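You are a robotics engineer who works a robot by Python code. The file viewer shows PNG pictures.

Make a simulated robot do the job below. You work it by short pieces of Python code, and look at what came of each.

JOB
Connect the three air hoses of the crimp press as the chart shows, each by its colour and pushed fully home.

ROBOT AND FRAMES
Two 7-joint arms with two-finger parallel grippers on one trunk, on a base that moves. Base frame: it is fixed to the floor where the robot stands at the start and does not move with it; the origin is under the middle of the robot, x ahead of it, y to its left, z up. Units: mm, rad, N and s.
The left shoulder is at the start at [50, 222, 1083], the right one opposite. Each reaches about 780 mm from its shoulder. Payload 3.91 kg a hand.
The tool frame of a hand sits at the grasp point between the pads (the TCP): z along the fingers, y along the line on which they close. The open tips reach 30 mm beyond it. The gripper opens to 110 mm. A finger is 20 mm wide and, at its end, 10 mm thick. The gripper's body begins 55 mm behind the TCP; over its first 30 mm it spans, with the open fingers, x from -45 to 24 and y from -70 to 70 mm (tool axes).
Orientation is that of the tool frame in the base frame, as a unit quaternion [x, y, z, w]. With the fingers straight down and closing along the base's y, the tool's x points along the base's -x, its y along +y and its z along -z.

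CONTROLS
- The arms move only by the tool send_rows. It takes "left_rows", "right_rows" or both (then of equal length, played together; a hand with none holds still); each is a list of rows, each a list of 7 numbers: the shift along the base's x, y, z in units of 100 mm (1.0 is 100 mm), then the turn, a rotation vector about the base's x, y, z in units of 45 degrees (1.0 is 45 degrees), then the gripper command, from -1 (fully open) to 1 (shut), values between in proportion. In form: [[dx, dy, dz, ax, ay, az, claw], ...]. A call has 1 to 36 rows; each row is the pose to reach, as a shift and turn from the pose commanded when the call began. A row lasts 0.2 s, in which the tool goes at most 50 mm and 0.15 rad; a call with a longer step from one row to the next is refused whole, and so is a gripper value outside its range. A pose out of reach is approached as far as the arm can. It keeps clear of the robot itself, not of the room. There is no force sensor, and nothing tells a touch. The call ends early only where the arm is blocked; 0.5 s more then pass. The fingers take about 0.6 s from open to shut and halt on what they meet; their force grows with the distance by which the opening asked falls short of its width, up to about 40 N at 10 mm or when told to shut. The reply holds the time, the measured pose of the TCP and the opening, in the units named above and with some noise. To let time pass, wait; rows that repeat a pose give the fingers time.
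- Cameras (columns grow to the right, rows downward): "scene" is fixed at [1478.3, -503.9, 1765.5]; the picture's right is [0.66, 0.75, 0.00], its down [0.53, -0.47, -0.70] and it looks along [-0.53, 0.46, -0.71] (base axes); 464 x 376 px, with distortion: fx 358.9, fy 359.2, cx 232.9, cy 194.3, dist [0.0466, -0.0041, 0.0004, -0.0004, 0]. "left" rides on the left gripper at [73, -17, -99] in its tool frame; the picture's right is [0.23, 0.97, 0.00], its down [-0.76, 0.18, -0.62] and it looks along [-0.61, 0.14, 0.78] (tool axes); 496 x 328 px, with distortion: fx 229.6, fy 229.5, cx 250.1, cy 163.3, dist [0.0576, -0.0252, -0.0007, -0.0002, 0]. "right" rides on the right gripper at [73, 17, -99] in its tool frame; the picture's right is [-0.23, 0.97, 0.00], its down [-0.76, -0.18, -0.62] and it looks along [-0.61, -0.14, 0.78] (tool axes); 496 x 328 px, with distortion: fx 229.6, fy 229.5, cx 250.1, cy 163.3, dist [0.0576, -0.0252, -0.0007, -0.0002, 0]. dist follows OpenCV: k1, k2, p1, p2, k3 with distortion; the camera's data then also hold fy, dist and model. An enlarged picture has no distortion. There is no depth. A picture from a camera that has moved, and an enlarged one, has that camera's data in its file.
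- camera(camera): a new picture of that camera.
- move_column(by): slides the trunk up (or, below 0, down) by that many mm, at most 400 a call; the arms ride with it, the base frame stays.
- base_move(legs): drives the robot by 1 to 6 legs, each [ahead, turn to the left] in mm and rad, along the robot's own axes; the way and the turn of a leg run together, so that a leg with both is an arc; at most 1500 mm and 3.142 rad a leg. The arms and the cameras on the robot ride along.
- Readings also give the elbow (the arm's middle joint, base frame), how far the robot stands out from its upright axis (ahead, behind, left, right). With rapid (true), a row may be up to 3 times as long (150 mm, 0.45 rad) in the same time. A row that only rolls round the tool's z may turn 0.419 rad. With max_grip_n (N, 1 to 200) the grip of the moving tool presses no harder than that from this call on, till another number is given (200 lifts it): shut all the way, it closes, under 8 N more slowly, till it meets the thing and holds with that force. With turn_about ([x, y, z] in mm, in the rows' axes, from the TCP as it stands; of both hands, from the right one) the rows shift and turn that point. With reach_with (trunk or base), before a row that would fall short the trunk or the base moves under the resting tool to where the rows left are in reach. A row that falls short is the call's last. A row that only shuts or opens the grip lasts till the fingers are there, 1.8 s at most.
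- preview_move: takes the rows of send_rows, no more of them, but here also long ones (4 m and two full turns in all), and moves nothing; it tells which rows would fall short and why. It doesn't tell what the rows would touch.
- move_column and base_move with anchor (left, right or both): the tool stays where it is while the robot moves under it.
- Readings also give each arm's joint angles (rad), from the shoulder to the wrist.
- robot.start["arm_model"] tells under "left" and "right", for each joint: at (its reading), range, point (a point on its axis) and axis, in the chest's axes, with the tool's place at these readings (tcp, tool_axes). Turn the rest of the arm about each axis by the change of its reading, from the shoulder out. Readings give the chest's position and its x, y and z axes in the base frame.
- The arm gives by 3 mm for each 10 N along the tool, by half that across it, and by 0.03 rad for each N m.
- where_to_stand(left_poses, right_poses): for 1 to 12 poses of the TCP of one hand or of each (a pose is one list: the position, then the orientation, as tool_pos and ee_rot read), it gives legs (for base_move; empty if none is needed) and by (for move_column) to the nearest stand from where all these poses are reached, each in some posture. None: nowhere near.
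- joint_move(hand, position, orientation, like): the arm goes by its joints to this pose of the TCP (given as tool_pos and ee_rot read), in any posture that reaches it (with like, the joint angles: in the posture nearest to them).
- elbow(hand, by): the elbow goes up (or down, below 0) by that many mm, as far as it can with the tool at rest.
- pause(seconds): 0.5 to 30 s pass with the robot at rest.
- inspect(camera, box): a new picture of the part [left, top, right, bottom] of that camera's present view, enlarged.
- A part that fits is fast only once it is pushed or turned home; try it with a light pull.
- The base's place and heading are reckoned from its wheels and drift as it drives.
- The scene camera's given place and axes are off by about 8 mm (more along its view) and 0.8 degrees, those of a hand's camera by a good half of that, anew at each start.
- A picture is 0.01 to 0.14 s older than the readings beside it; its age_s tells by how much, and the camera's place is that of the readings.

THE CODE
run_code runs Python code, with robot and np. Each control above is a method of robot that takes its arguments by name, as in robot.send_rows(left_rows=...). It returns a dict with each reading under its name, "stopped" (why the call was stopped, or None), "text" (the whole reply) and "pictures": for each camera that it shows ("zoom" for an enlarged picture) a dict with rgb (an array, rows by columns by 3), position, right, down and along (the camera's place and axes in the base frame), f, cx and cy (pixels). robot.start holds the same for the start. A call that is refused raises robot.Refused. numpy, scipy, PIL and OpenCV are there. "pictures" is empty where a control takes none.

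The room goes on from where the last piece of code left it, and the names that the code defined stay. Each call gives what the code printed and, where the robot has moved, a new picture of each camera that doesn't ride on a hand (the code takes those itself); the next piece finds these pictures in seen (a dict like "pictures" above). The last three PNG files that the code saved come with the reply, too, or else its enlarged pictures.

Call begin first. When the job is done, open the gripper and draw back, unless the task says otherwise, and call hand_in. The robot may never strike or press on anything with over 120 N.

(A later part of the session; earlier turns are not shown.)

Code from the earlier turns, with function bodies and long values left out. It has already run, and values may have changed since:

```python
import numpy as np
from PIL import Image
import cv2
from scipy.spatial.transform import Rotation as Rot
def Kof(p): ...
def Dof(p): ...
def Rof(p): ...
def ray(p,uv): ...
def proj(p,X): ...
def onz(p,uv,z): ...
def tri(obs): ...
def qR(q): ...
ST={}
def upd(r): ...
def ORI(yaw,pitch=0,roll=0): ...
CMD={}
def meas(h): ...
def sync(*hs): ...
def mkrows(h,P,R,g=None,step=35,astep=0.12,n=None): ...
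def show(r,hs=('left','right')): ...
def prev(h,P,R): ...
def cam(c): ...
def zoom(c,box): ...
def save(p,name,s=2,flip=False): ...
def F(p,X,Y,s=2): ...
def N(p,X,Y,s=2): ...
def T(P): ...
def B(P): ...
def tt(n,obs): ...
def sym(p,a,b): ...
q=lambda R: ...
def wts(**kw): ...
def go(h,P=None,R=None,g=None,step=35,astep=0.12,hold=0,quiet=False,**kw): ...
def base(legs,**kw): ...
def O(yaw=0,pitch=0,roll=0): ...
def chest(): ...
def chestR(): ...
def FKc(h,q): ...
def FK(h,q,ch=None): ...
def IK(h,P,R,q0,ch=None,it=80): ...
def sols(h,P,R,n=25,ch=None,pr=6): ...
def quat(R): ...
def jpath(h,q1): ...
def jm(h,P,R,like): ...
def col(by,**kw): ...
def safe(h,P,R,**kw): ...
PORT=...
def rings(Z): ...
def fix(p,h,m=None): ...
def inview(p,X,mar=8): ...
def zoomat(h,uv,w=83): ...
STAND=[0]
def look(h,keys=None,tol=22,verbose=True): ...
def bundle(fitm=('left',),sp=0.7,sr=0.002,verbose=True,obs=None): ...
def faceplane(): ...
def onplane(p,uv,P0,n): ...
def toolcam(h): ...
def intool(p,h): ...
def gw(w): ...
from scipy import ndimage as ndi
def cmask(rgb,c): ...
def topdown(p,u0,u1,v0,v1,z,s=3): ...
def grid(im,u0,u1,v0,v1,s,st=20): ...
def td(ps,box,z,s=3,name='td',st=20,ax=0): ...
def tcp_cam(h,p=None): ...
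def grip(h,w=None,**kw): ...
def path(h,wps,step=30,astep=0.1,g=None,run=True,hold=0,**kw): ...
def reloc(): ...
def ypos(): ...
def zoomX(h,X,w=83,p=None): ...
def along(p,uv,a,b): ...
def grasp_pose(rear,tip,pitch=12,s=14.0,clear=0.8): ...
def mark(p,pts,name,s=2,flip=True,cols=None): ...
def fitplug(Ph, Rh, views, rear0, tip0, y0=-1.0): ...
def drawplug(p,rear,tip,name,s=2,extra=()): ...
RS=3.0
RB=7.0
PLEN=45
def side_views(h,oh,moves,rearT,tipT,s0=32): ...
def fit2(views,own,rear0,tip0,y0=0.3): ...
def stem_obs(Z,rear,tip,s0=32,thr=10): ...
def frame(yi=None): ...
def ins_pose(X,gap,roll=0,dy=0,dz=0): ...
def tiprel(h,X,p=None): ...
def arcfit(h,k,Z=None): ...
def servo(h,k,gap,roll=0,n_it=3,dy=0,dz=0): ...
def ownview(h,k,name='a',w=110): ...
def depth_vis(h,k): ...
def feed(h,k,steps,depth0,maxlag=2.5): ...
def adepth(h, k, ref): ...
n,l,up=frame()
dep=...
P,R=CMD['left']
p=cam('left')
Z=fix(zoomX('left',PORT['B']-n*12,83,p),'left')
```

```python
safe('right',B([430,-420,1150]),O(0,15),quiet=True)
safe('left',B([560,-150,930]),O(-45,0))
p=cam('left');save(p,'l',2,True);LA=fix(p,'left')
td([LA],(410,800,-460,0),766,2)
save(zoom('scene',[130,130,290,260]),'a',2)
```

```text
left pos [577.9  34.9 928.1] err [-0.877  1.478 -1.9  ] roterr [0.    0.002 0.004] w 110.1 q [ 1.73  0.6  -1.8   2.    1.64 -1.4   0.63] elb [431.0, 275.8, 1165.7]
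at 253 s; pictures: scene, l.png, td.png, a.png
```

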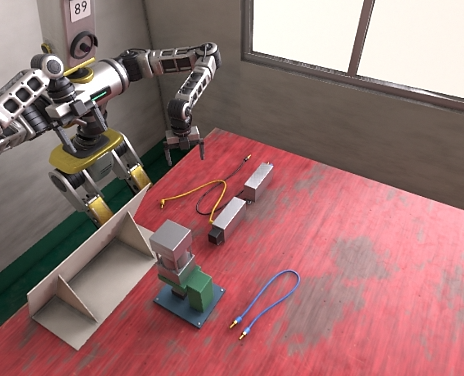

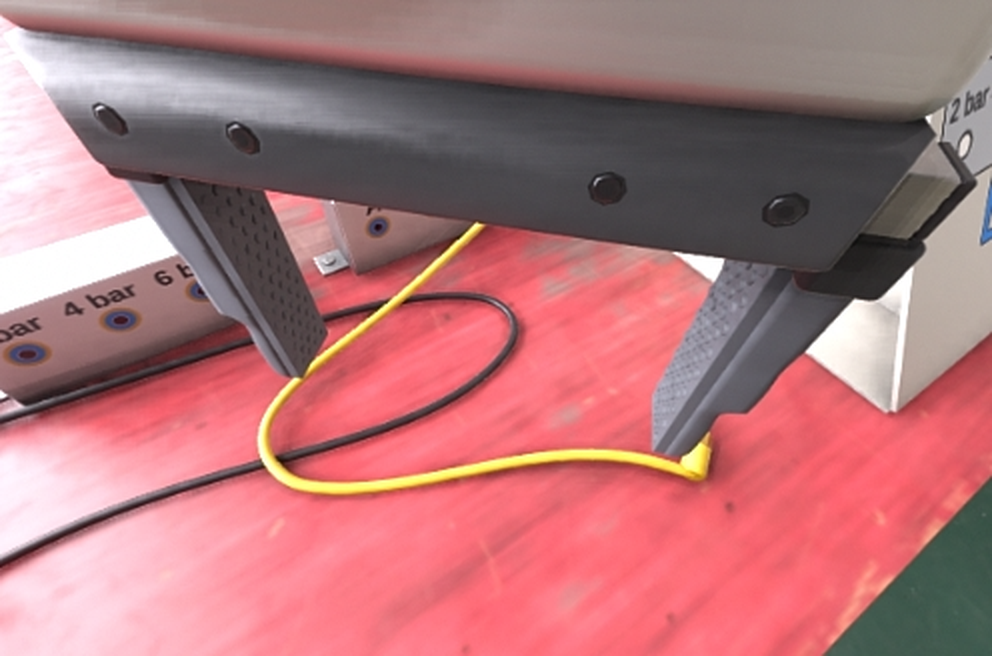

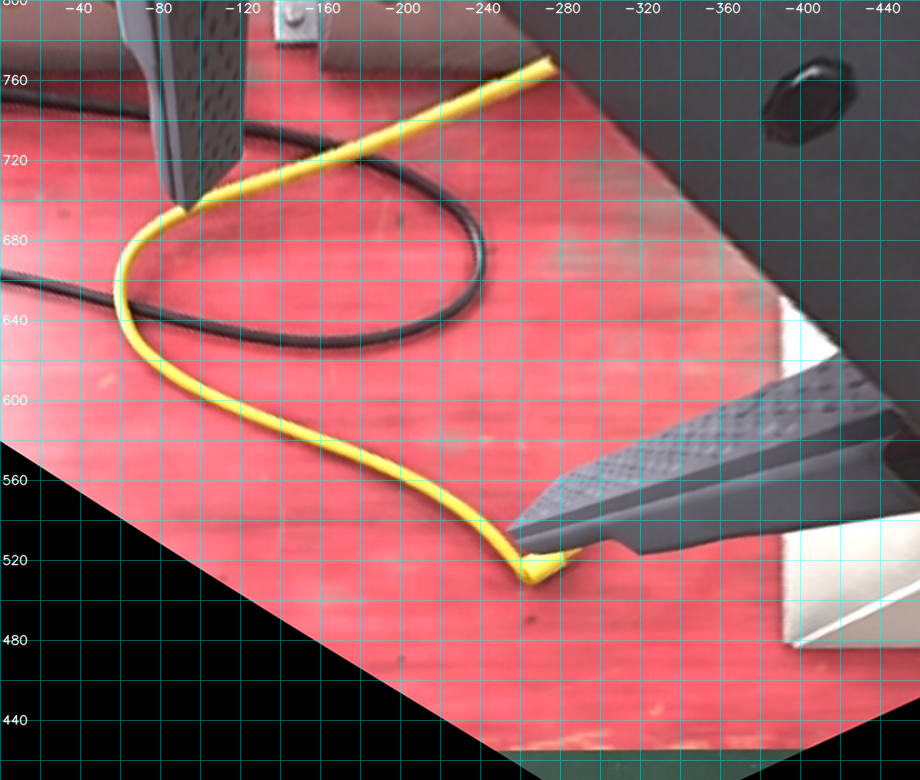

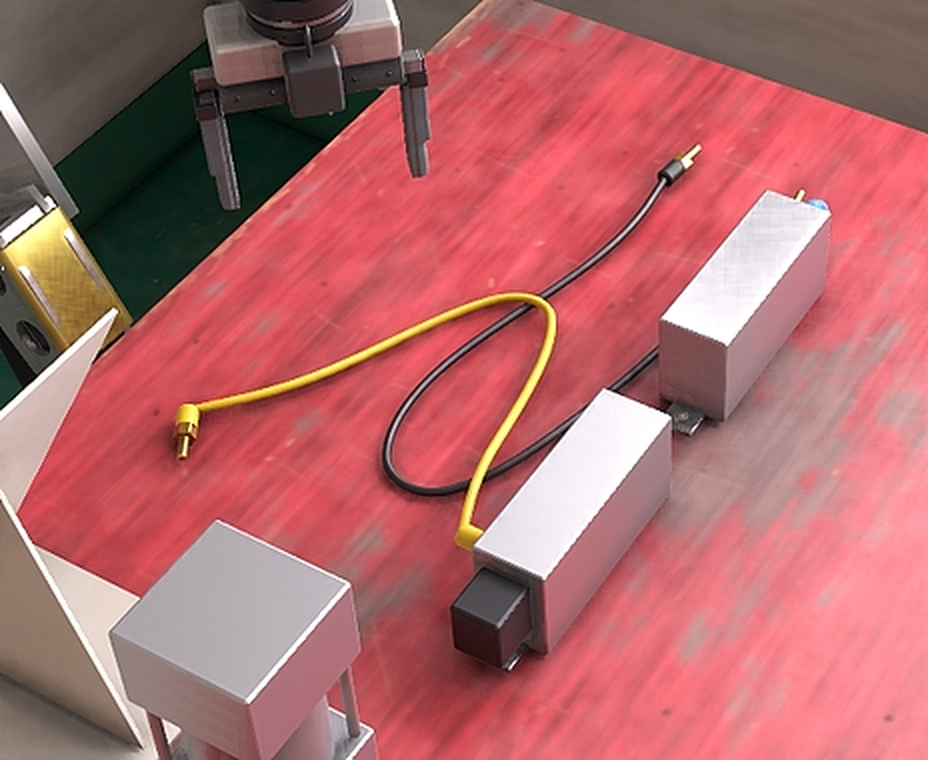

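```python
safe('left',B([525,-275,850]),O(-60,5),g=gw(50))
ZP=766.5
def plugview(h,uv,name='td',w=130,half=40):
    Z=fix(zoomX(h,B([uv[0],uv[1],ZP]),w),h);td([Z],(uv[0]-half,uv[0]+half,uv[1]-half*1.25,uv[1]+half*1.25),ZP,9,name,st=10);return Z
Z=plugview('left',(522,-280))
```

```text
left pos [585.7 -94.  850.2] err [0.904 2.246 0.2  ] roterr [ 0.004  0.002 -0.001] w 49.5 q [ 1.54  0.21 -1.85  1.85  1.41 -1.24  0.66] elb [498.7, 184.4, 1117.9]
at 255 s; pictures: scene, td.png
```

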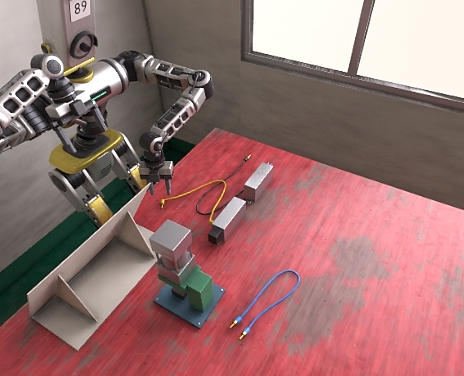

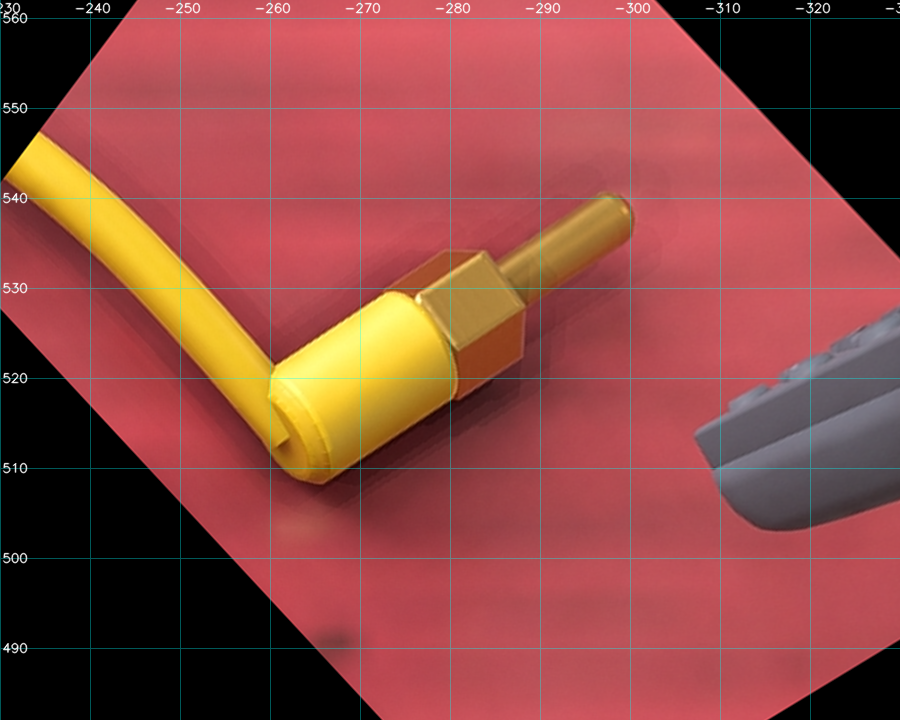

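```python
def avgpose(h,nn=4):
    Ps=[];Rs=[]
    for i in range(nn):
        upd(robot.pause(seconds=0.5));P,R=tcp_cam(h);Ps.append(P);Rs.append(R)
    return np.mean(Ps,0),Rot.from_matrix(np.array(Rs)).mean().as_matrix(),np.std(Ps,0)
def trim(h,nn=4):
    P,R,sd=avgpose(h,nn);print('trim',P-CMD[h][0],Rot.from_matrix(R@CMD[h][1].T).as_rotvec()*1000,'sd',sd);CMD[h]=(P,R)
fr,ft=B([514.2,-261.8,ZP]),B([538.6,-298.8,ZP])
Pg,Rg,yw=grasp_pose(fr,ft,pitch=8,s=13.8,clear=0.3)
safe('left',Pg+[0,0,25],Rg,g=gw(26),step=20,quiet=True);trim('left')
go('left',Pg+[0,0,6],Rg,step=8,quiet=True);go('left',Pg,Rg,step=3,hold=1,quiet=True);print(T(tcp_cam('left')[0]),T(Pg))
Z=fix(zoomX('left',(fr+ft)/2,130),'left');drawplug(Z,fr,ft,'a')
```

```text
trim [-2.426  1.296 -0.253] [ 4.172  2.563 -5.175] sd [0.005 0.011 0.042]
[ 518.283 -269.86   791.526] [ 519.499 -269.835  791.9  ]
at 259 s; pictures: scene, a.png
```

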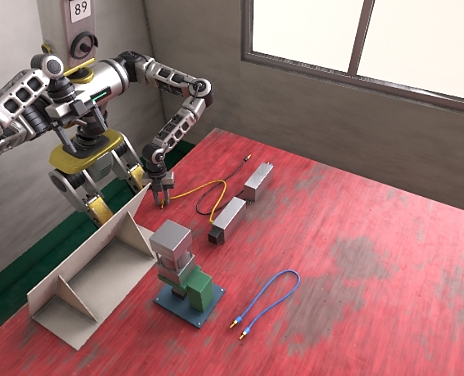

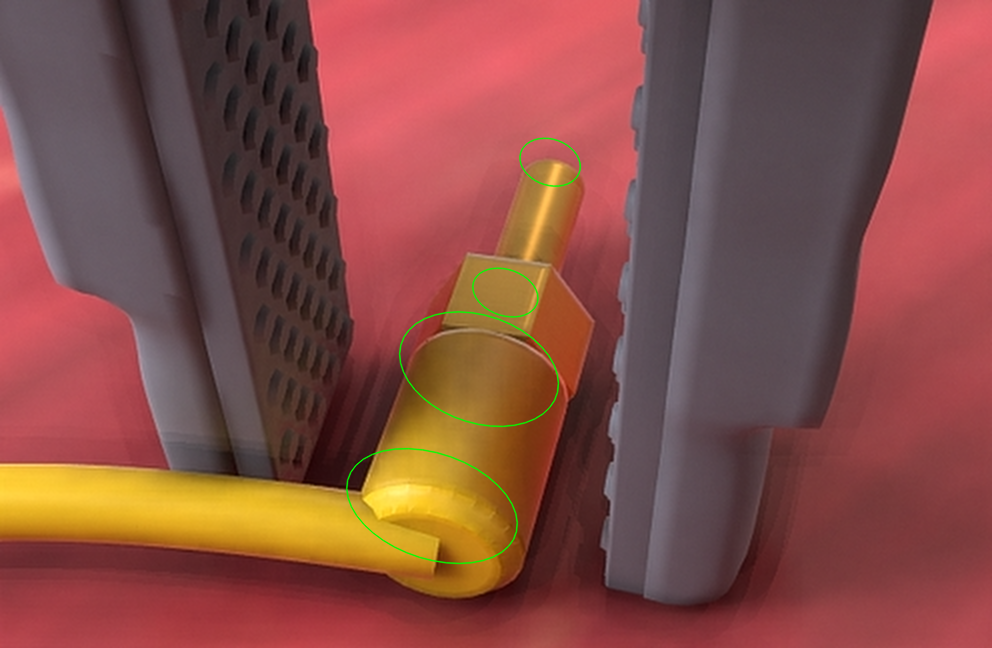

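```python
Zt=intool(zoomX('left',(fr+ft)/2,130),'left')
for z in [23,24,25]: print(onplane(*F(Zt,447,543),np.array([0,0,z]),np.array([0,0,1])))
e=(ft-fr)/np.linalg.norm(ft-fr)
go('left',CMD['left'][0]-e*2.5,Rg,step=3,hold=1,quiet=True);print(T(tcp_cam('left')[0]))
Z=fix(zoomX('left',(fr+ft)/2,130),'left');drawplug(Z,fr,ft,'a')
```

```text
[14.387 -1.076 23.   ]
[13.868 -0.906 24.   ]
[13.349 -0.736 25.   ]
[ 519.58  -269.413  791.74 ]
at 260 s; pictures: scene, a.png
```

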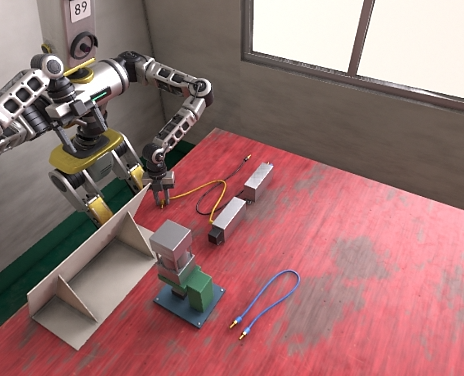

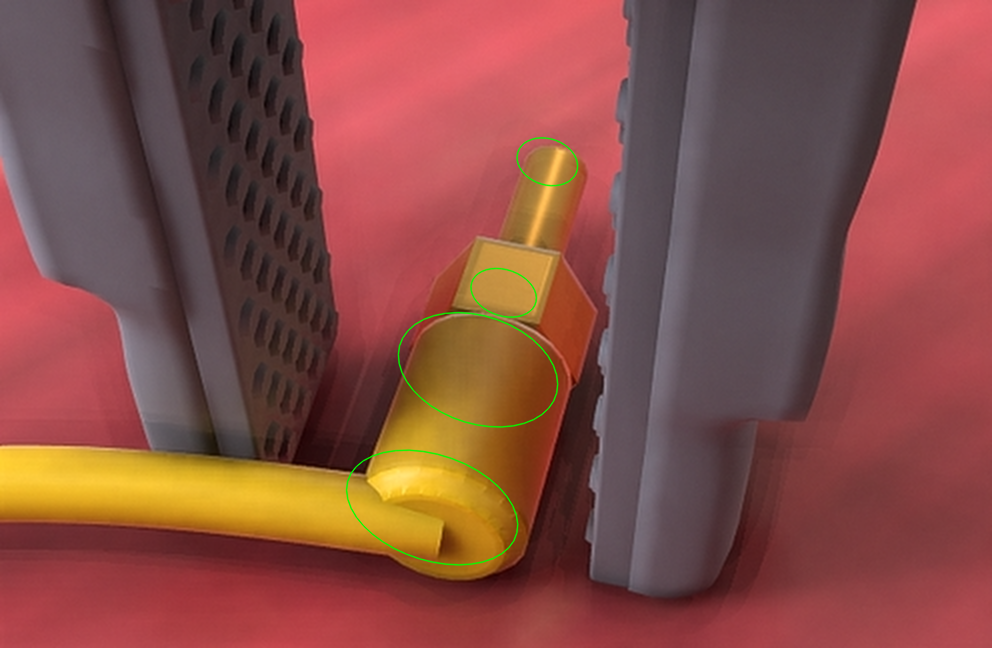

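```python
grip('left')
go('left',CMD['left'][0]+[0,0,50],Rg,step=12,quiet=True)
safe('left',B([630,-180,890]),O(-50,8),step=15)
th=np.radians(8);rearT=np.array([13.,0,24.5]);tipT=rearT+PLEN*np.array([-np.cos(th),0,np.sin(th)])
safe('right',B([490,-290,1050]),O(35,30),quiet=True)
SV=side_views('left','right',[('right',B([510,-275,910]),O(40,38)),('left',B([630,-175,900]),O(-50,8)),('right',B([515,-275,900]),O(45,40)),('left',B([630,-180,910]),O(-45,8)),('right',B([515,-275,930]),O(48,35)),('left',B([625,-180,905]),O(-45,8))],rearT,tipT)
fit2(SV,[],rearT,tipT)
Ph,Rh=tcp_cam('left');ZLt=intool(zoomX('left',Ph+Rh@(tipT+rearT)/2,110),'left')
Z,Ph_,Rh_,_=SV[-1];drawplug(Z,Ph_+Rh_@rearT,Ph_+Rh_@tipT,'a');drawplug(ZLt,rearT,tipT,'b')
```

```text
width 13.2 None
left pos [655.6  26.5 888.8] err [ 0.943 -0.419 -1.2  ] roterr [-0.005 -0.002  0.011] w 0.0 q [ 1.64  0.5  -1.83  1.74  1.53 -1.2   0.42] elb [453.1, 256.5, 1142.5]
  n 0 []
  n 0 []
  n 0 []
  n 0 []
  n 0 []
  n 0 []
rear [13.     0.297 24.5  ] tip [-31.562   0.297  30.763] pitch 8.0 yaw -0.0 maxres 0.0
shifts []
at 273 s; pictures: scene, a.png, b.png
```

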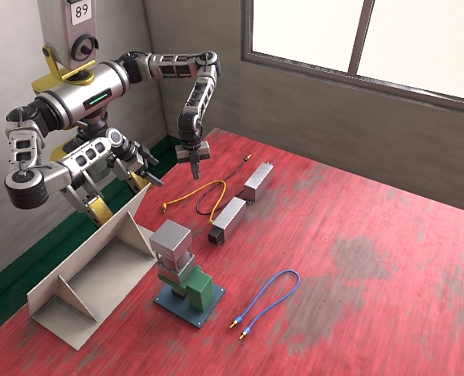

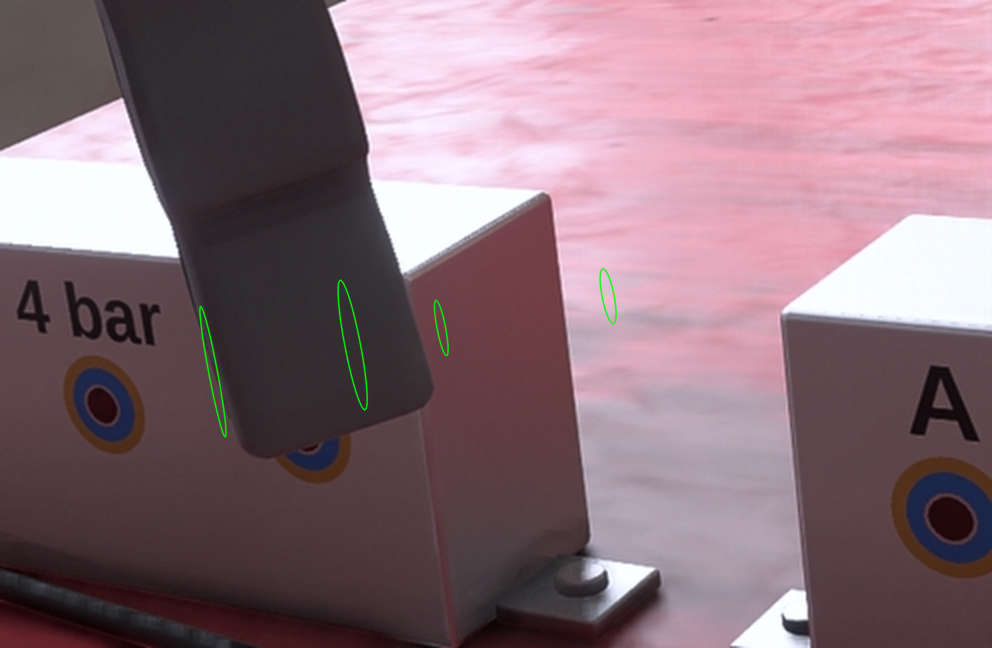

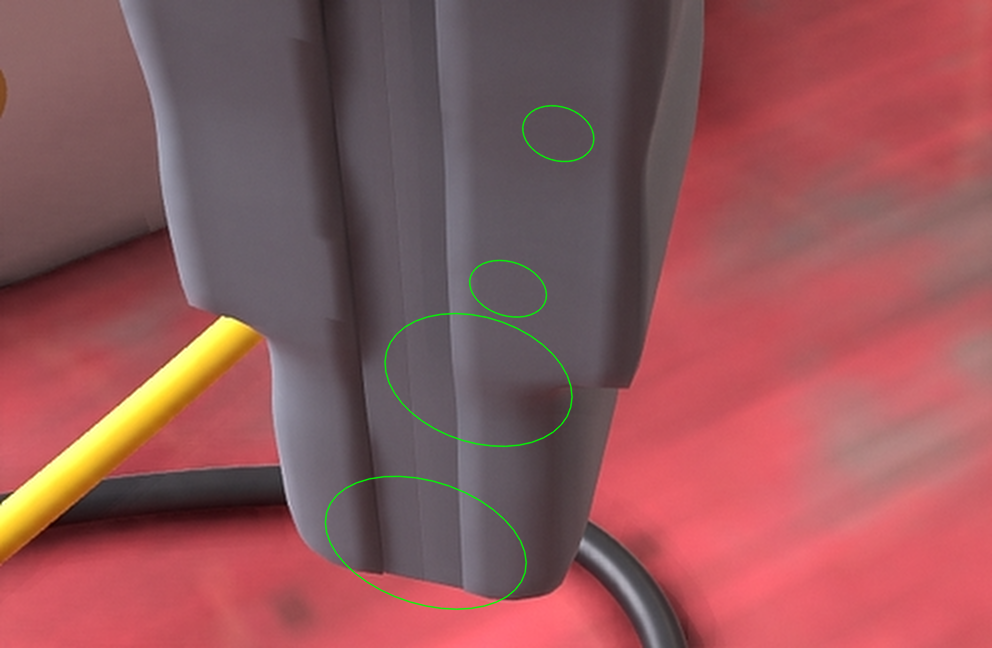

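```python
safe('right',B([470,-300,1050]),O(25,25),quiet=True)
safe('right',B([430,-420,1150]),O(0,15),quiet=True)
safe('left',B([545,-250,880]),O(-50,5),g=gw(90))
p=cam('left');save(p,'l',2,True);LA=fix(p,'left')
td([LA],(440,700,-400,-100),766,3)
```

```text
left pos [597.1 -65.9 881. ] err [1.165 0.33  1.   ] roterr [ 0.004 -0.005  0.004] w 90.2 q [ 1.65  0.3  -1.83  1.88  1.5  -1.26  0.77] elb [489.2, 204.4, 1140.6]
at 277 s; pictures: scene, l.png, td.png
```

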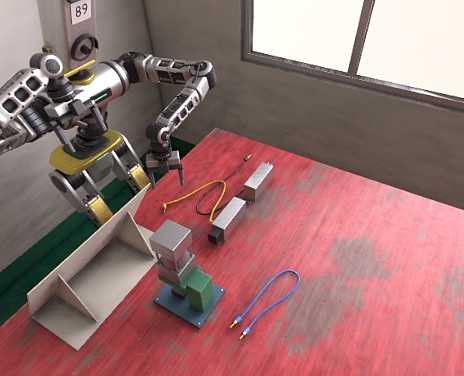

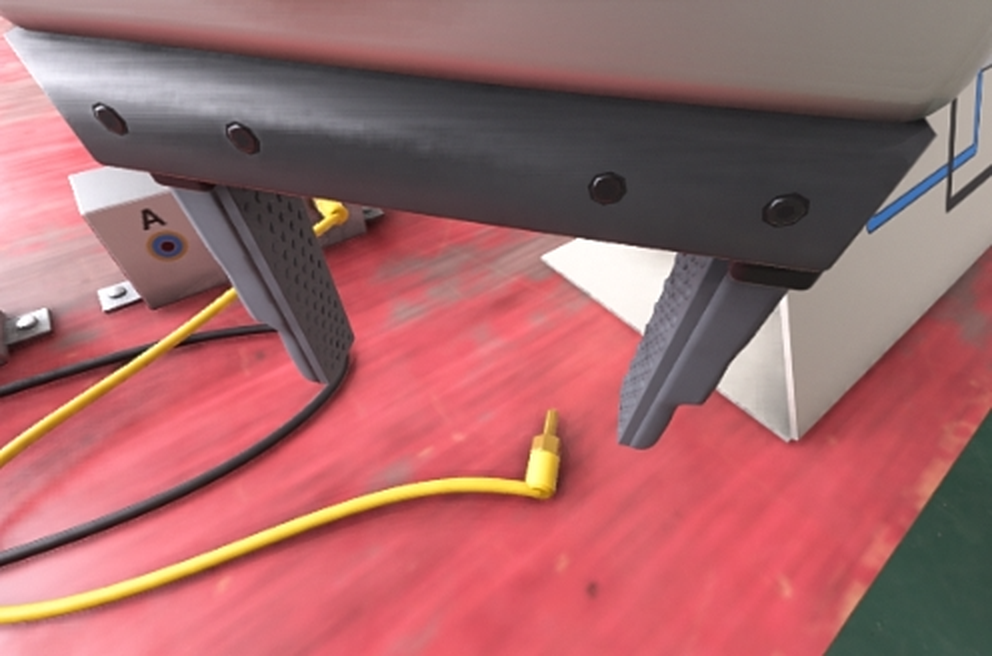

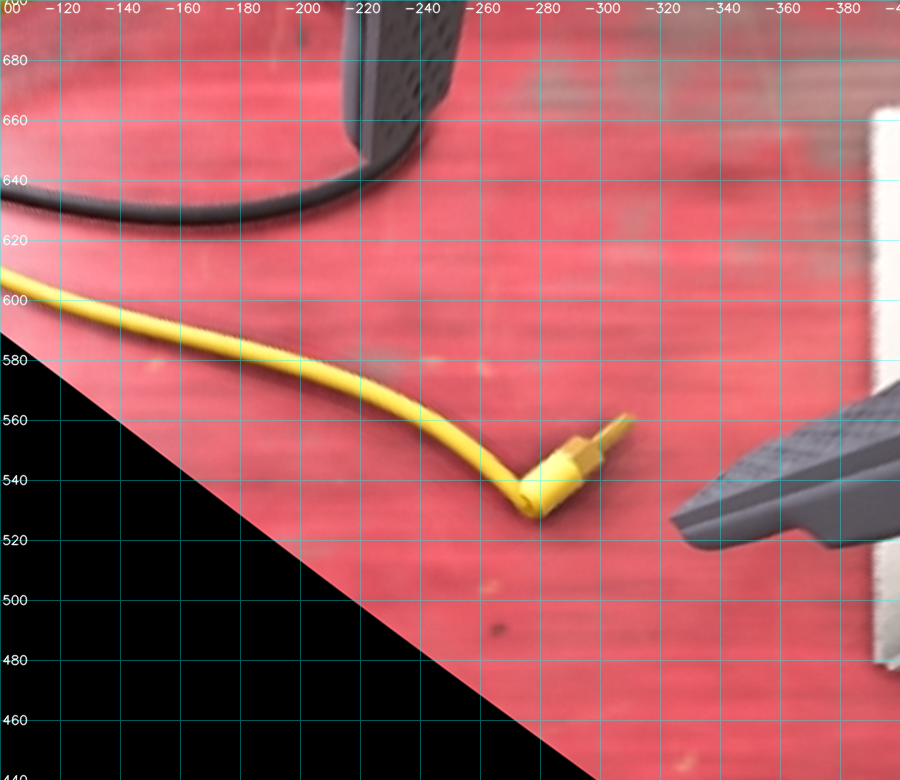

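```python
safe('left',B([540,-283,845]),O(-52,8),g=gw(50),quiet=True)
Z=plugview('left',(545,-292))
```

```text
at 278 s; pictures: scene, td.png
```

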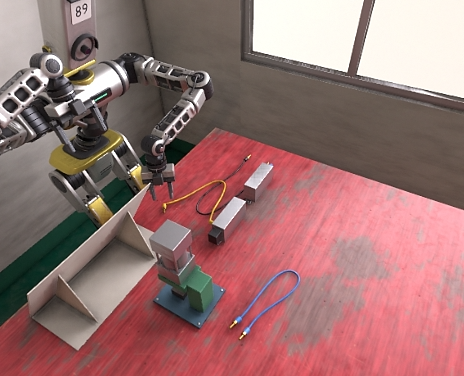

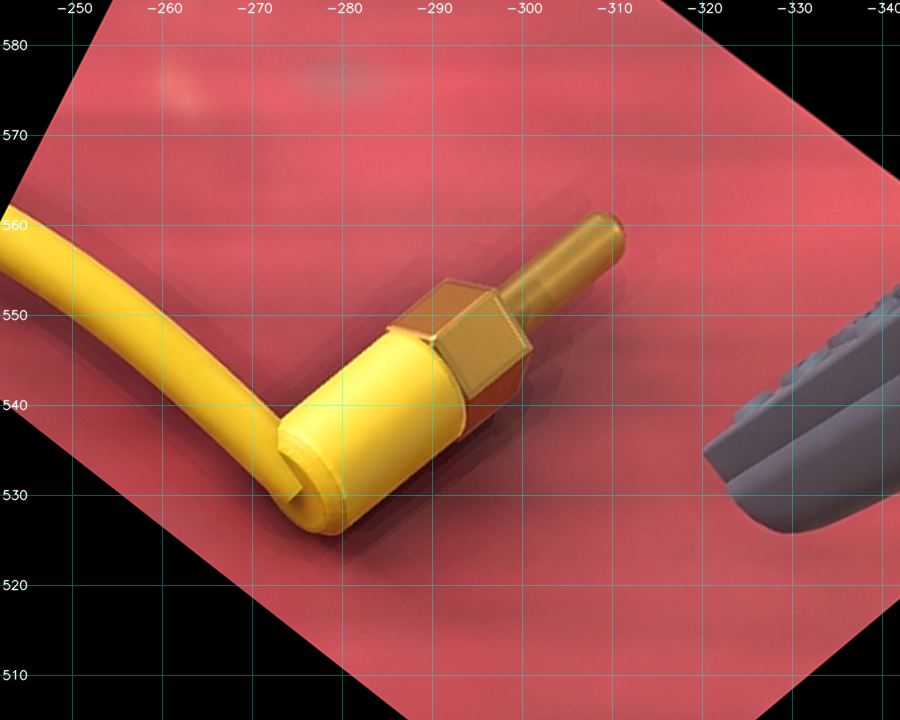

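```python
def descend(h,Pg,Rg,w=26,zs=(4,2.5,1,0,-1,-2,-3,-4)):
    safe(h,Pg+[0,0,25],Rg,g=gw(w),step=20,quiet=True)
    go(h,Pg+[0,0,zs[0]+1.5],Rg,step=8,quiet=True,hold=1)
    box=[200,90,310,163] if h=='left' else [186,90,296,163]
    def plugc():
        Z=zoom(h,box);im=Z['rgb'].astype(float);m=(im[...,1]-im[...,2]>35)|(im[...,2]-im[...,0]>30);return Z,cv2.GaussianBlur(m.astype(np.float32),(0,0),2)
    Z,m0=plugc();last=zs[0]+1.5;slow=0
    for dz in zs:
        go(h,Pg+[0,0,dz],Rg,step=3,hold=1,quiet=True);Z,m1=plugc()
        s=[]
        for m in (m0,m1): s.append(ndi.center_of_mass(m[:,190:330]))
        sh=(s[1][0]-s[0][0])/(last-dz);print('dz',dz,'z %.1f'%tcp_cam(h)[0][2],'px/mm %.2f'%sh);m0=m1;last=dz
    return Z
fr,ft=B([531.2,-275.2,ZP]),B([559.2,-309.5,ZP])
Pg,Rg,yw=grasp_pose(fr,ft,pitch=8,s=14.3,clear=0.)
Z=descend('left',Pg,Rg,zs=(4,2.5,1,0,-1,-2,-3))
save(Z,'a',2,True)
```

```text
dz 4 z 795.0 px/mm 6.71
dz 2.5 z 793.7 px/mm 3.06
dz 1 z 792.7 px/mm 3.85
dz 0 z 791.6 px/mm 6.25
dz -1 z 791.6 px/mm -2.53
dz -2 z 790.9 px/mm 0.29
dz -3 z 790.9 px/mm 0.28
at 283 s; pictures: scene, a.png
```

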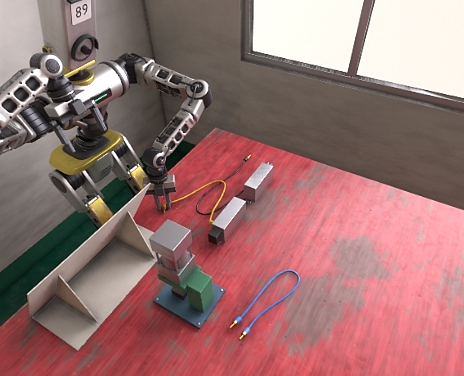

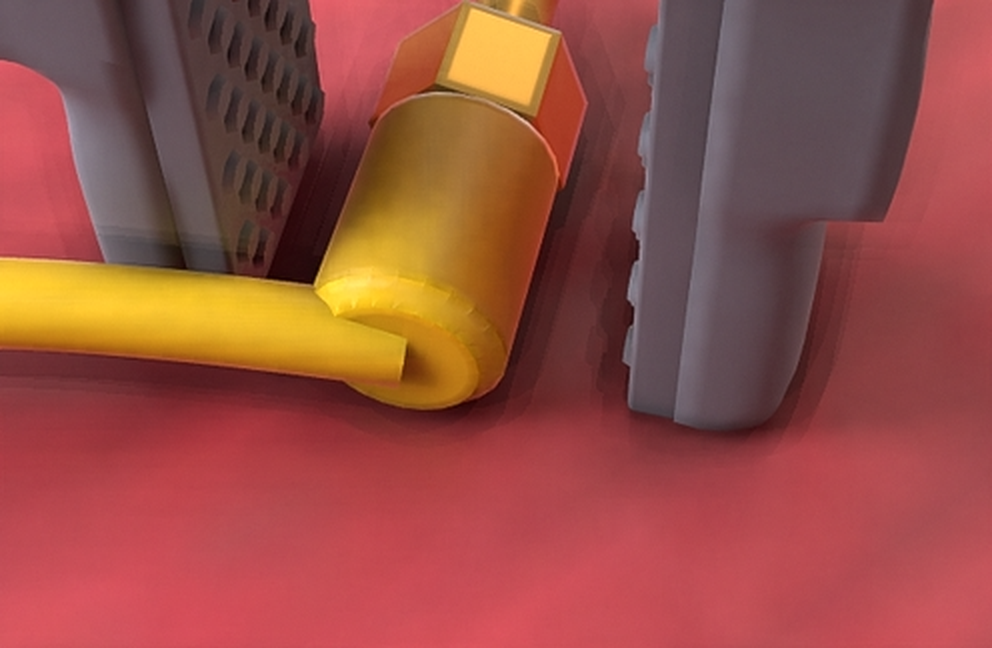

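```python
box=[195,105,305,178]
def strip(Zs,name):
    Image.fromarray(np.concatenate([np.concatenate([z['rgb'][::-1,::-1] for z in Zs[i:i+2]],1) for i in range(0,len(Zs),2)],0)).save(name+'.png')
go('left',Pg+[0,0,-1.2],Rg,step=3,quiet=True)
grip('left',max_grip_n=8);Zs=[zoom('left',box)]
grip('left',max_grip_n=200);Zs.append(zoom('left',box))
go('left',Pg+[0,0,5],Rg,step=2,quiet=True);Zs.append(zoom('left',box));print(ST['left_width'])
upd(robot.pause(seconds=3));Zs.append(zoom('left',box));print(ST['left_width'])
strip(Zs,'a')
```

```text
width 13.9 None
width 13.6 None
13.6
13.6
at 290 s; pictures: scene, a.png
```

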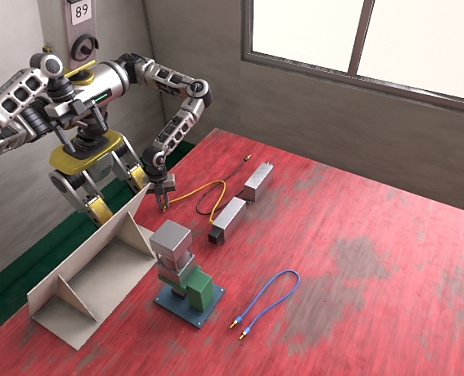

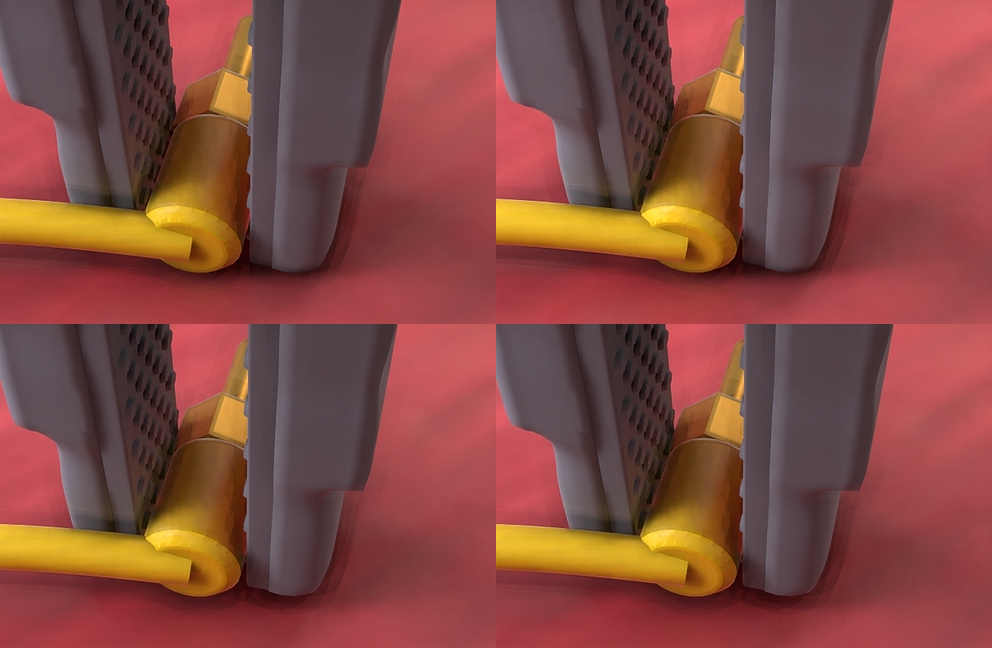

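```python
Zs=[]
for P in [Pg+[0,0,25],Pg+[0,0,60],B([590,-240,880]),B([630,-200,895])]:
    go('left',P,Rg,step=8,quiet=True);Zs.append(zoom('left',box));print(ST['left_width'])
    if ST['left_width']<12: break
if len(Zs)%2: Zs.append(Zs[-1])
strip(Zs,'a')
```

```text
13.6
13.6
13.6
13.6
at 297 s; pictures: scene, a.png
```

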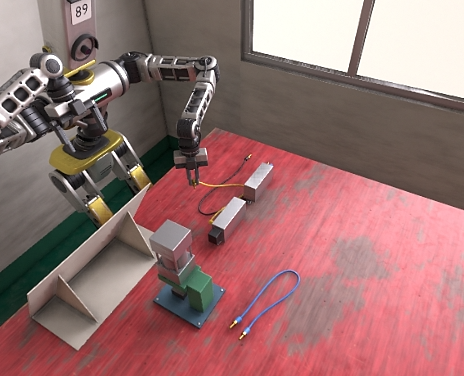

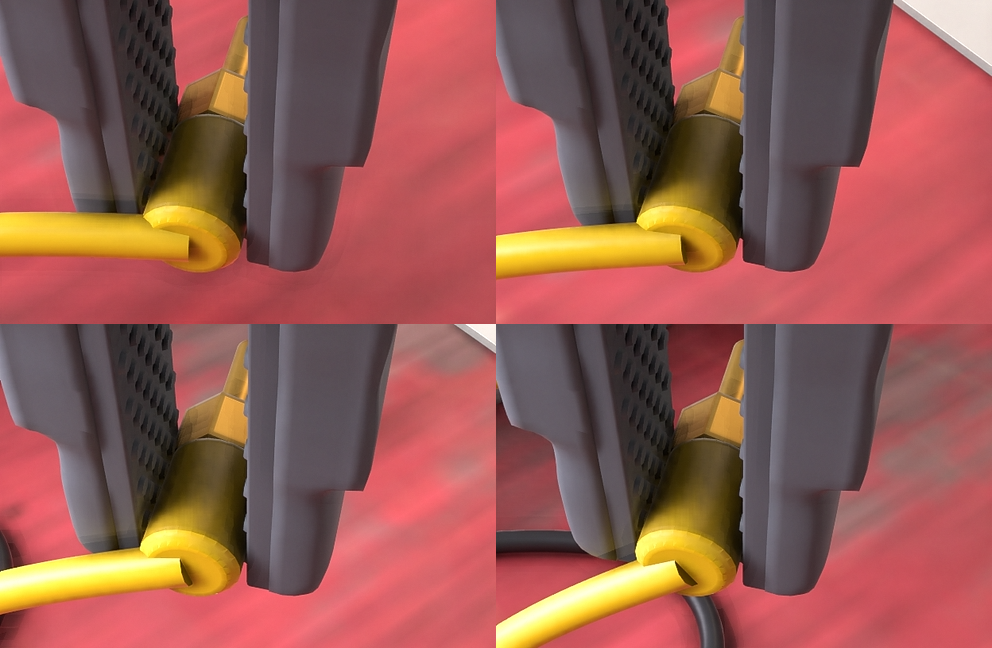

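```python
th=np.radians(8);rearT=np.array([14.,0,23.5]);tipT=rearT+PLEN*np.array([-np.cos(th),0,np.sin(th)])
safe('right',B([490,-290,1050]),O(35,30),quiet=True)
SV=side_views('left','right',[('right',B([510,-285,910]),O(40,38)),('left',B([630,-185,900]),O(-50,8)),('right',B([515,-280,900]),O(45,40)),('left',B([630,-190,910]),O(-45,8)),('right',B([515,-280,930]),O(48,35)),('left',B([625,-190,905]),O(-45,8))],rearT,tipT)
r_,t_=fit2(SV,[],rearT,tipT)
Ph,Rh=tcp_cam('left');ZLt=intool(zoomX('left',Ph+Rh@(tipT+rearT)/2,110),'left')
Z,Ph_,Rh_,_=SV[-1];drawplug(Z,Ph_+Rh_@r_,Ph_+Rh_@t_,'a');drawplug(ZLt,r_,t_,'b');print(ST['left_width'])
```

```text
n 7 [ 5.5  5.6  5.6  5.5  5.6  5.6 45.6]
  n 7 [ 5.5  5.5  5.5  5.5  5.5  5.5 45.5]
  n 7 [ 5.5  5.5  5.5  5.5  5.5  5.5 45.4]
  n 7 [ 5.5  5.5  5.5  5.6  5.5  5.6 45.7]
  n 7 [ 6.1  5.5  5.5  5.5  5.5  5.5 45.6]
  n 7 [ 6.2  6.2  6.2  5.5  5.5  5.5 45.5]
rear [14.64  -0.736 23.94 ] tip [-29.997  -1.98   29.515] pitch 7.1 yaw -1.6 maxres 2.9
shifts [[-0.2, 0.1, -0.4], [0.5, -0.4, 1.8], [-0.9, -0.4, 1.3], [-0.5, -0.1, -0.1], [-0.2, 0.4, -1.1], [1.2, 0.9, -1.6]]
13.6
at 304 s; pictures: scene, a.png, b.png
```

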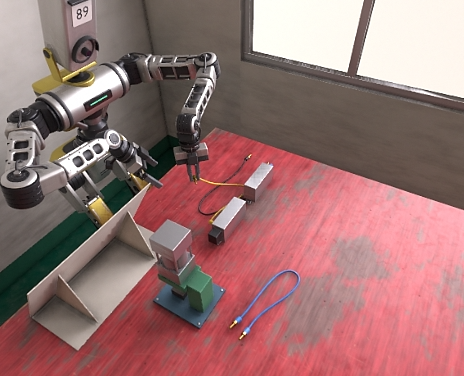

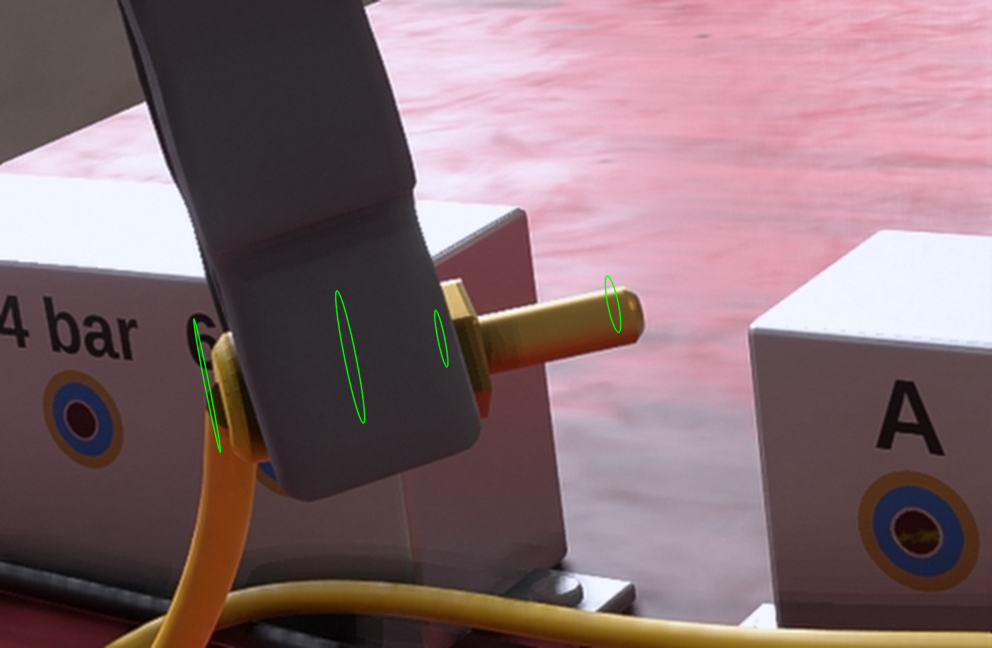

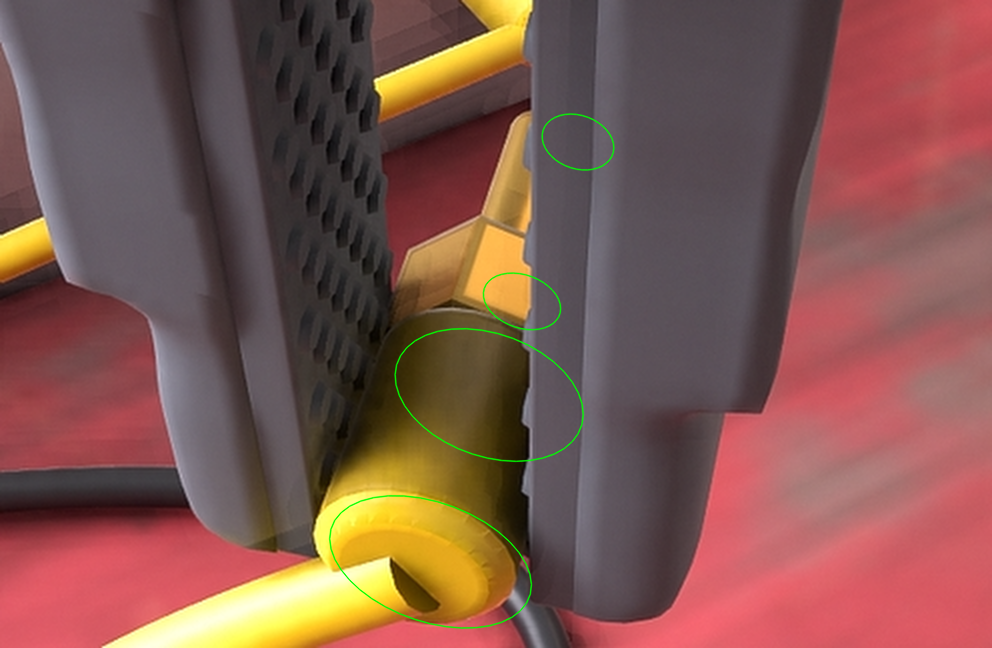

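```python
own=[(ZLt,'e',484,215,RS),(ZLt,'e',510,128,RS),(ZLt,'e',326,498,RB),(ZLt,'e',388,330,RB),(ZLt,'p',413,568,0)]
rearT,tipT=fit2(SV,own,rearT,tipT)
drawplug(ZLt,rearT,tipT,'b')
safe('right',B([470,-300,1050]),O(25,25),quiet=True)
safe('right',B([380,-450,1150]),O(0,15),quiet=True)
P,R=ins_pose(PORT['UP'],-20,roll=80);print(T(P),T(R[:,2]),'cam',T(P+R@np.array([77,-21,-97])))
c0=chest()[0]
for dh in [0,-15,-25,-35]:
  for dz in [0,-70]:
    Rc=Rot.from_euler('z',ST['robot x, y, heading'][2]+np.radians(dh)).as_matrix();print(dh,dz);sols('left',P,R,n=20,ch=(c0+[0,0,dz],Rc),pr=2)
```

```text
rear [14.06   0.261 24.245] tip [-30.536   0.64   30.253] pitch 7.7 yaw 0.5 maxres 2.9
shifts [[-0.2, 0.1, -0.4], [0.4, -0.4, 1.8], [-1.0, -0.5, 1.4], [-0.3, -0.1, 0.1], [-0.2, 0.4, -1.3], [1.2, 0.9, -1.8]]
[ 760.797 -510.242  904.042] [ 0.14  -0.975 -0.171] cam [ 670.798 -429.839  938.891]
0 0
0 -70
-15 0
  m0.40 [ 0.94 -0.   -0.74  0.78  1.86 -0.65  0.2 ] elbT [ 526. -126.  953.]
  m0.39 [ 0.94 -0.01 -0.73  0.78  1.84 -0.65  0.2 ] elbT [ 525. -127.  952.]
-15 -70
  m0.43 [ 0.99  0.03 -0.7   0.96  1.62 -0.68  0.53] elbT [ 537. -118.  896.]
  m0.41 [ 0.97  0.01 -0.65  0.96  1.57 -0.71  0.53] elbT [ 533. -122.  892.]
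-25 0
  m0.72 [ 0.86  0.32 -0.83  1.11  1.89 -0.49  0.39] elbT [563. -93. 939.]
  m0.56 [ 0.73  0.16 -0.46  1.11  1.52 -0.7   0.44] elbT [ 530. -123.  909.]
-25 -70
  m0.60 [ 0.94  0.37 -0.81  1.24 -1.49  0.54 -2.4 ] elbT [578. -87. 890.]
  m0.58 [ 1.    0.41 -0.94  1.24 -1.37  0.46 -2.43] elbT [587. -78. 906.]
-35 0
  m0.97 [ 0.7   0.57 -0.72  1.34  1.79 -0.42  0.56] elbT [586. -77. 930.]
  m0.95 [ 0.68  0.55 -0.67  1.34  1.75 -0.45  0.57] elbT [582. -80. 925.]
-35 -70
  m0.98 [ 0.75  0.58 -0.61  1.47  1.49 -0.55  0.91] elbT [594. -81. 871.]
  m0.87 [ 0.68  0.46 -0.42  1.47  1.37 -0.68  0.88] elbT [ 576. -100.  848.]
at 307 s; pictures: scene, b.png
```

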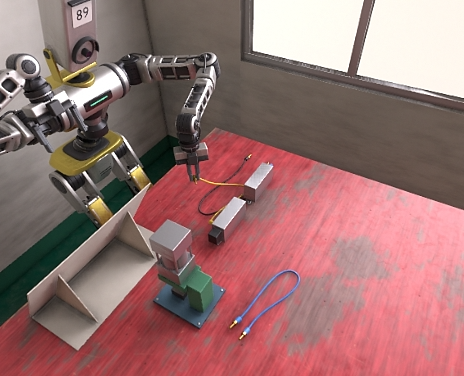

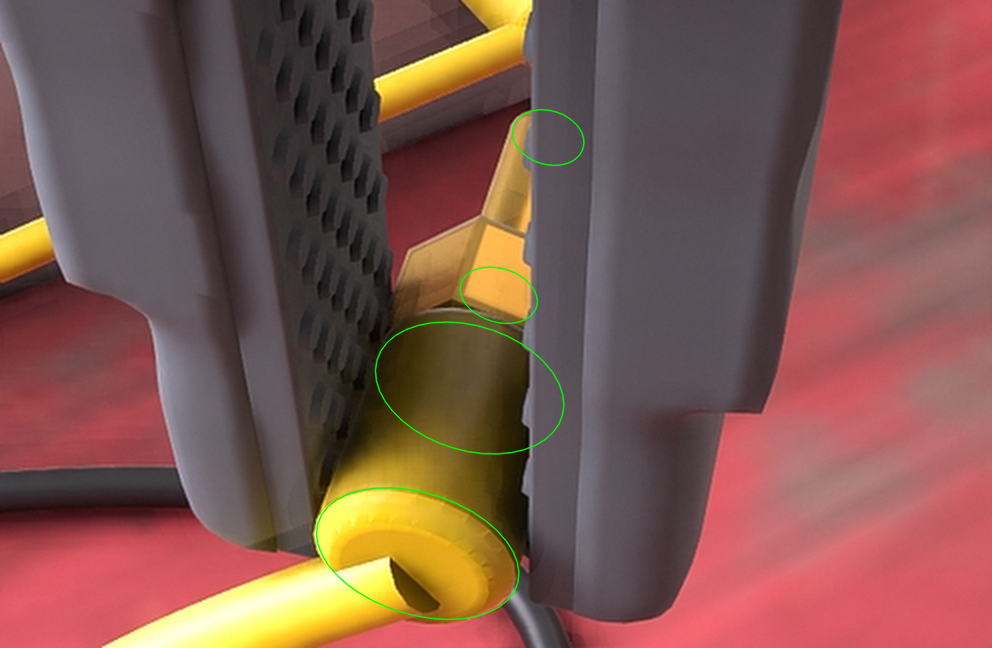

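```python
safe('left',B([660,-250,900]),O(-30,8),step=15,quiet=True)
r=base([[0,-0.49]],anchor='left');STAND[0]+=1;show(r,('left',))
safe('left',B([660,-240,920]),O(0,20),step=15,quiet=True)
p=look('left');Rz,t=reloc()
for k in PORT: PORT[k]=Rz@PORT[k]+t
save(p,'l',2,True)
```

```text
base [ 179.16  -235.358] -31.076958831417357 dt 4.800000000000011 None [463.0, 293.0, 524.0, 542.0]
left pos [710.3 -41.6 898.7] err [0. 0. 0.] roterr [0. 0. 0.] w 13.6 q [ 1.74  0.97 -1.89  2.    1.46 -1.29  1.04] elb [569.6, 223.4, 1148.9]
left saw [('2', np.float64(4.9)), ('4', np.float64(4.9)), ('6', np.float64(5.0))]
rot -0.4432951068018976 shift [-0.028 -6.409  0.   ] res 0.2317094578296519
at 315 s; pictures: scene, l.png
```

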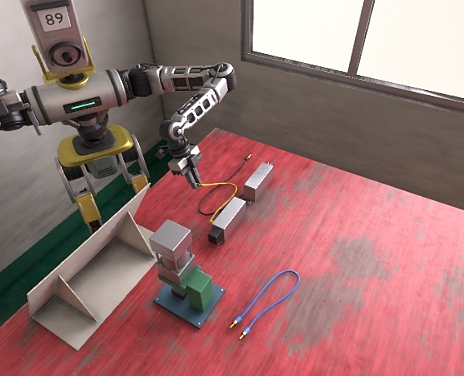

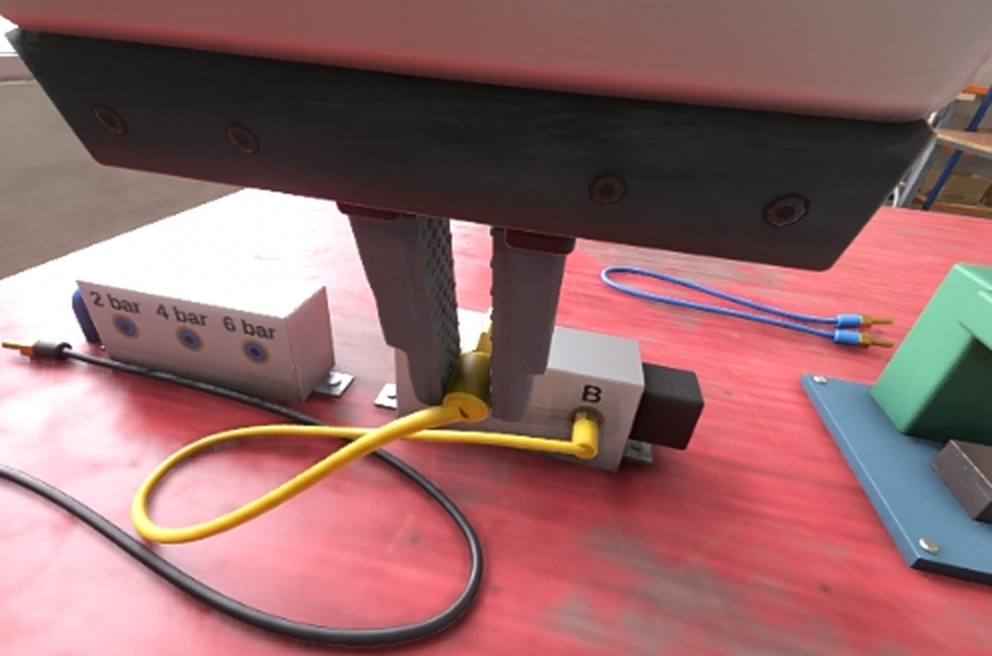

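```python
for gap,roll,dy,dz in [(70,30,230,20),(50,60,170,10),(25,80,120,0),(25,80,120,50),(15,80,80,0)]:
    P,R=ins_pose(PORT['UP'],gap,roll,dy,dz)
    if not safe('left',P,R,step=15,quiet=True): break
    p=look('left');print(T(P),'cam',T(p['position']),'elb',T(ST['left_elbow']),ST['left_width'])
save(p,'l',2,True);save(zoom('scene',[110,150,260,310]),'a',2)
```

```text
left saw [('6', np.float64(1.4)), ('A', np.float64(1.6)), ('P', np.float64(1.8)), ('UP', np.float64(1.9))]
[ 665.226 -300.103  941.808] cam [ 577.147 -267.656 1025.6  ] elb [ 593.158   77.26  1132.5  ] 13.6
left saw [('UP', np.float64(3.2)), ('DOWN', np.float64(2.6))]
[ 685.577 -350.352  922.455] cam [ 597.832 -282.502  982.9  ] elb [ 591.501   82.443 1097.9  ] 13.6
left saw [('UP', np.float64(1.4)), ('DOWN', np.float64(1.1))]
[ 710.903 -396.984  904.042] cam [ 622.507 -313.624  934.7  ] elb [563.083  50.974 969.4  ] 13.6
left saw [('UP', np.float64(3.0)), ('DOWN', np.float64(3.0))]
[ 710.903 -396.984  954.042] cam [ 624.052 -311.502  985.9  ] elb [ 581.344   58.417 1010.8  ] 13.6
left saw [('DOWN', np.float64(1.8))]
[ 721.182 -436.914  904.042] cam [ 632.213 -352.75   934.3  ] elb [576.04   14.354 965.2  ] 13.6
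at 323 s; pictures: scene, l.png, a.png
```

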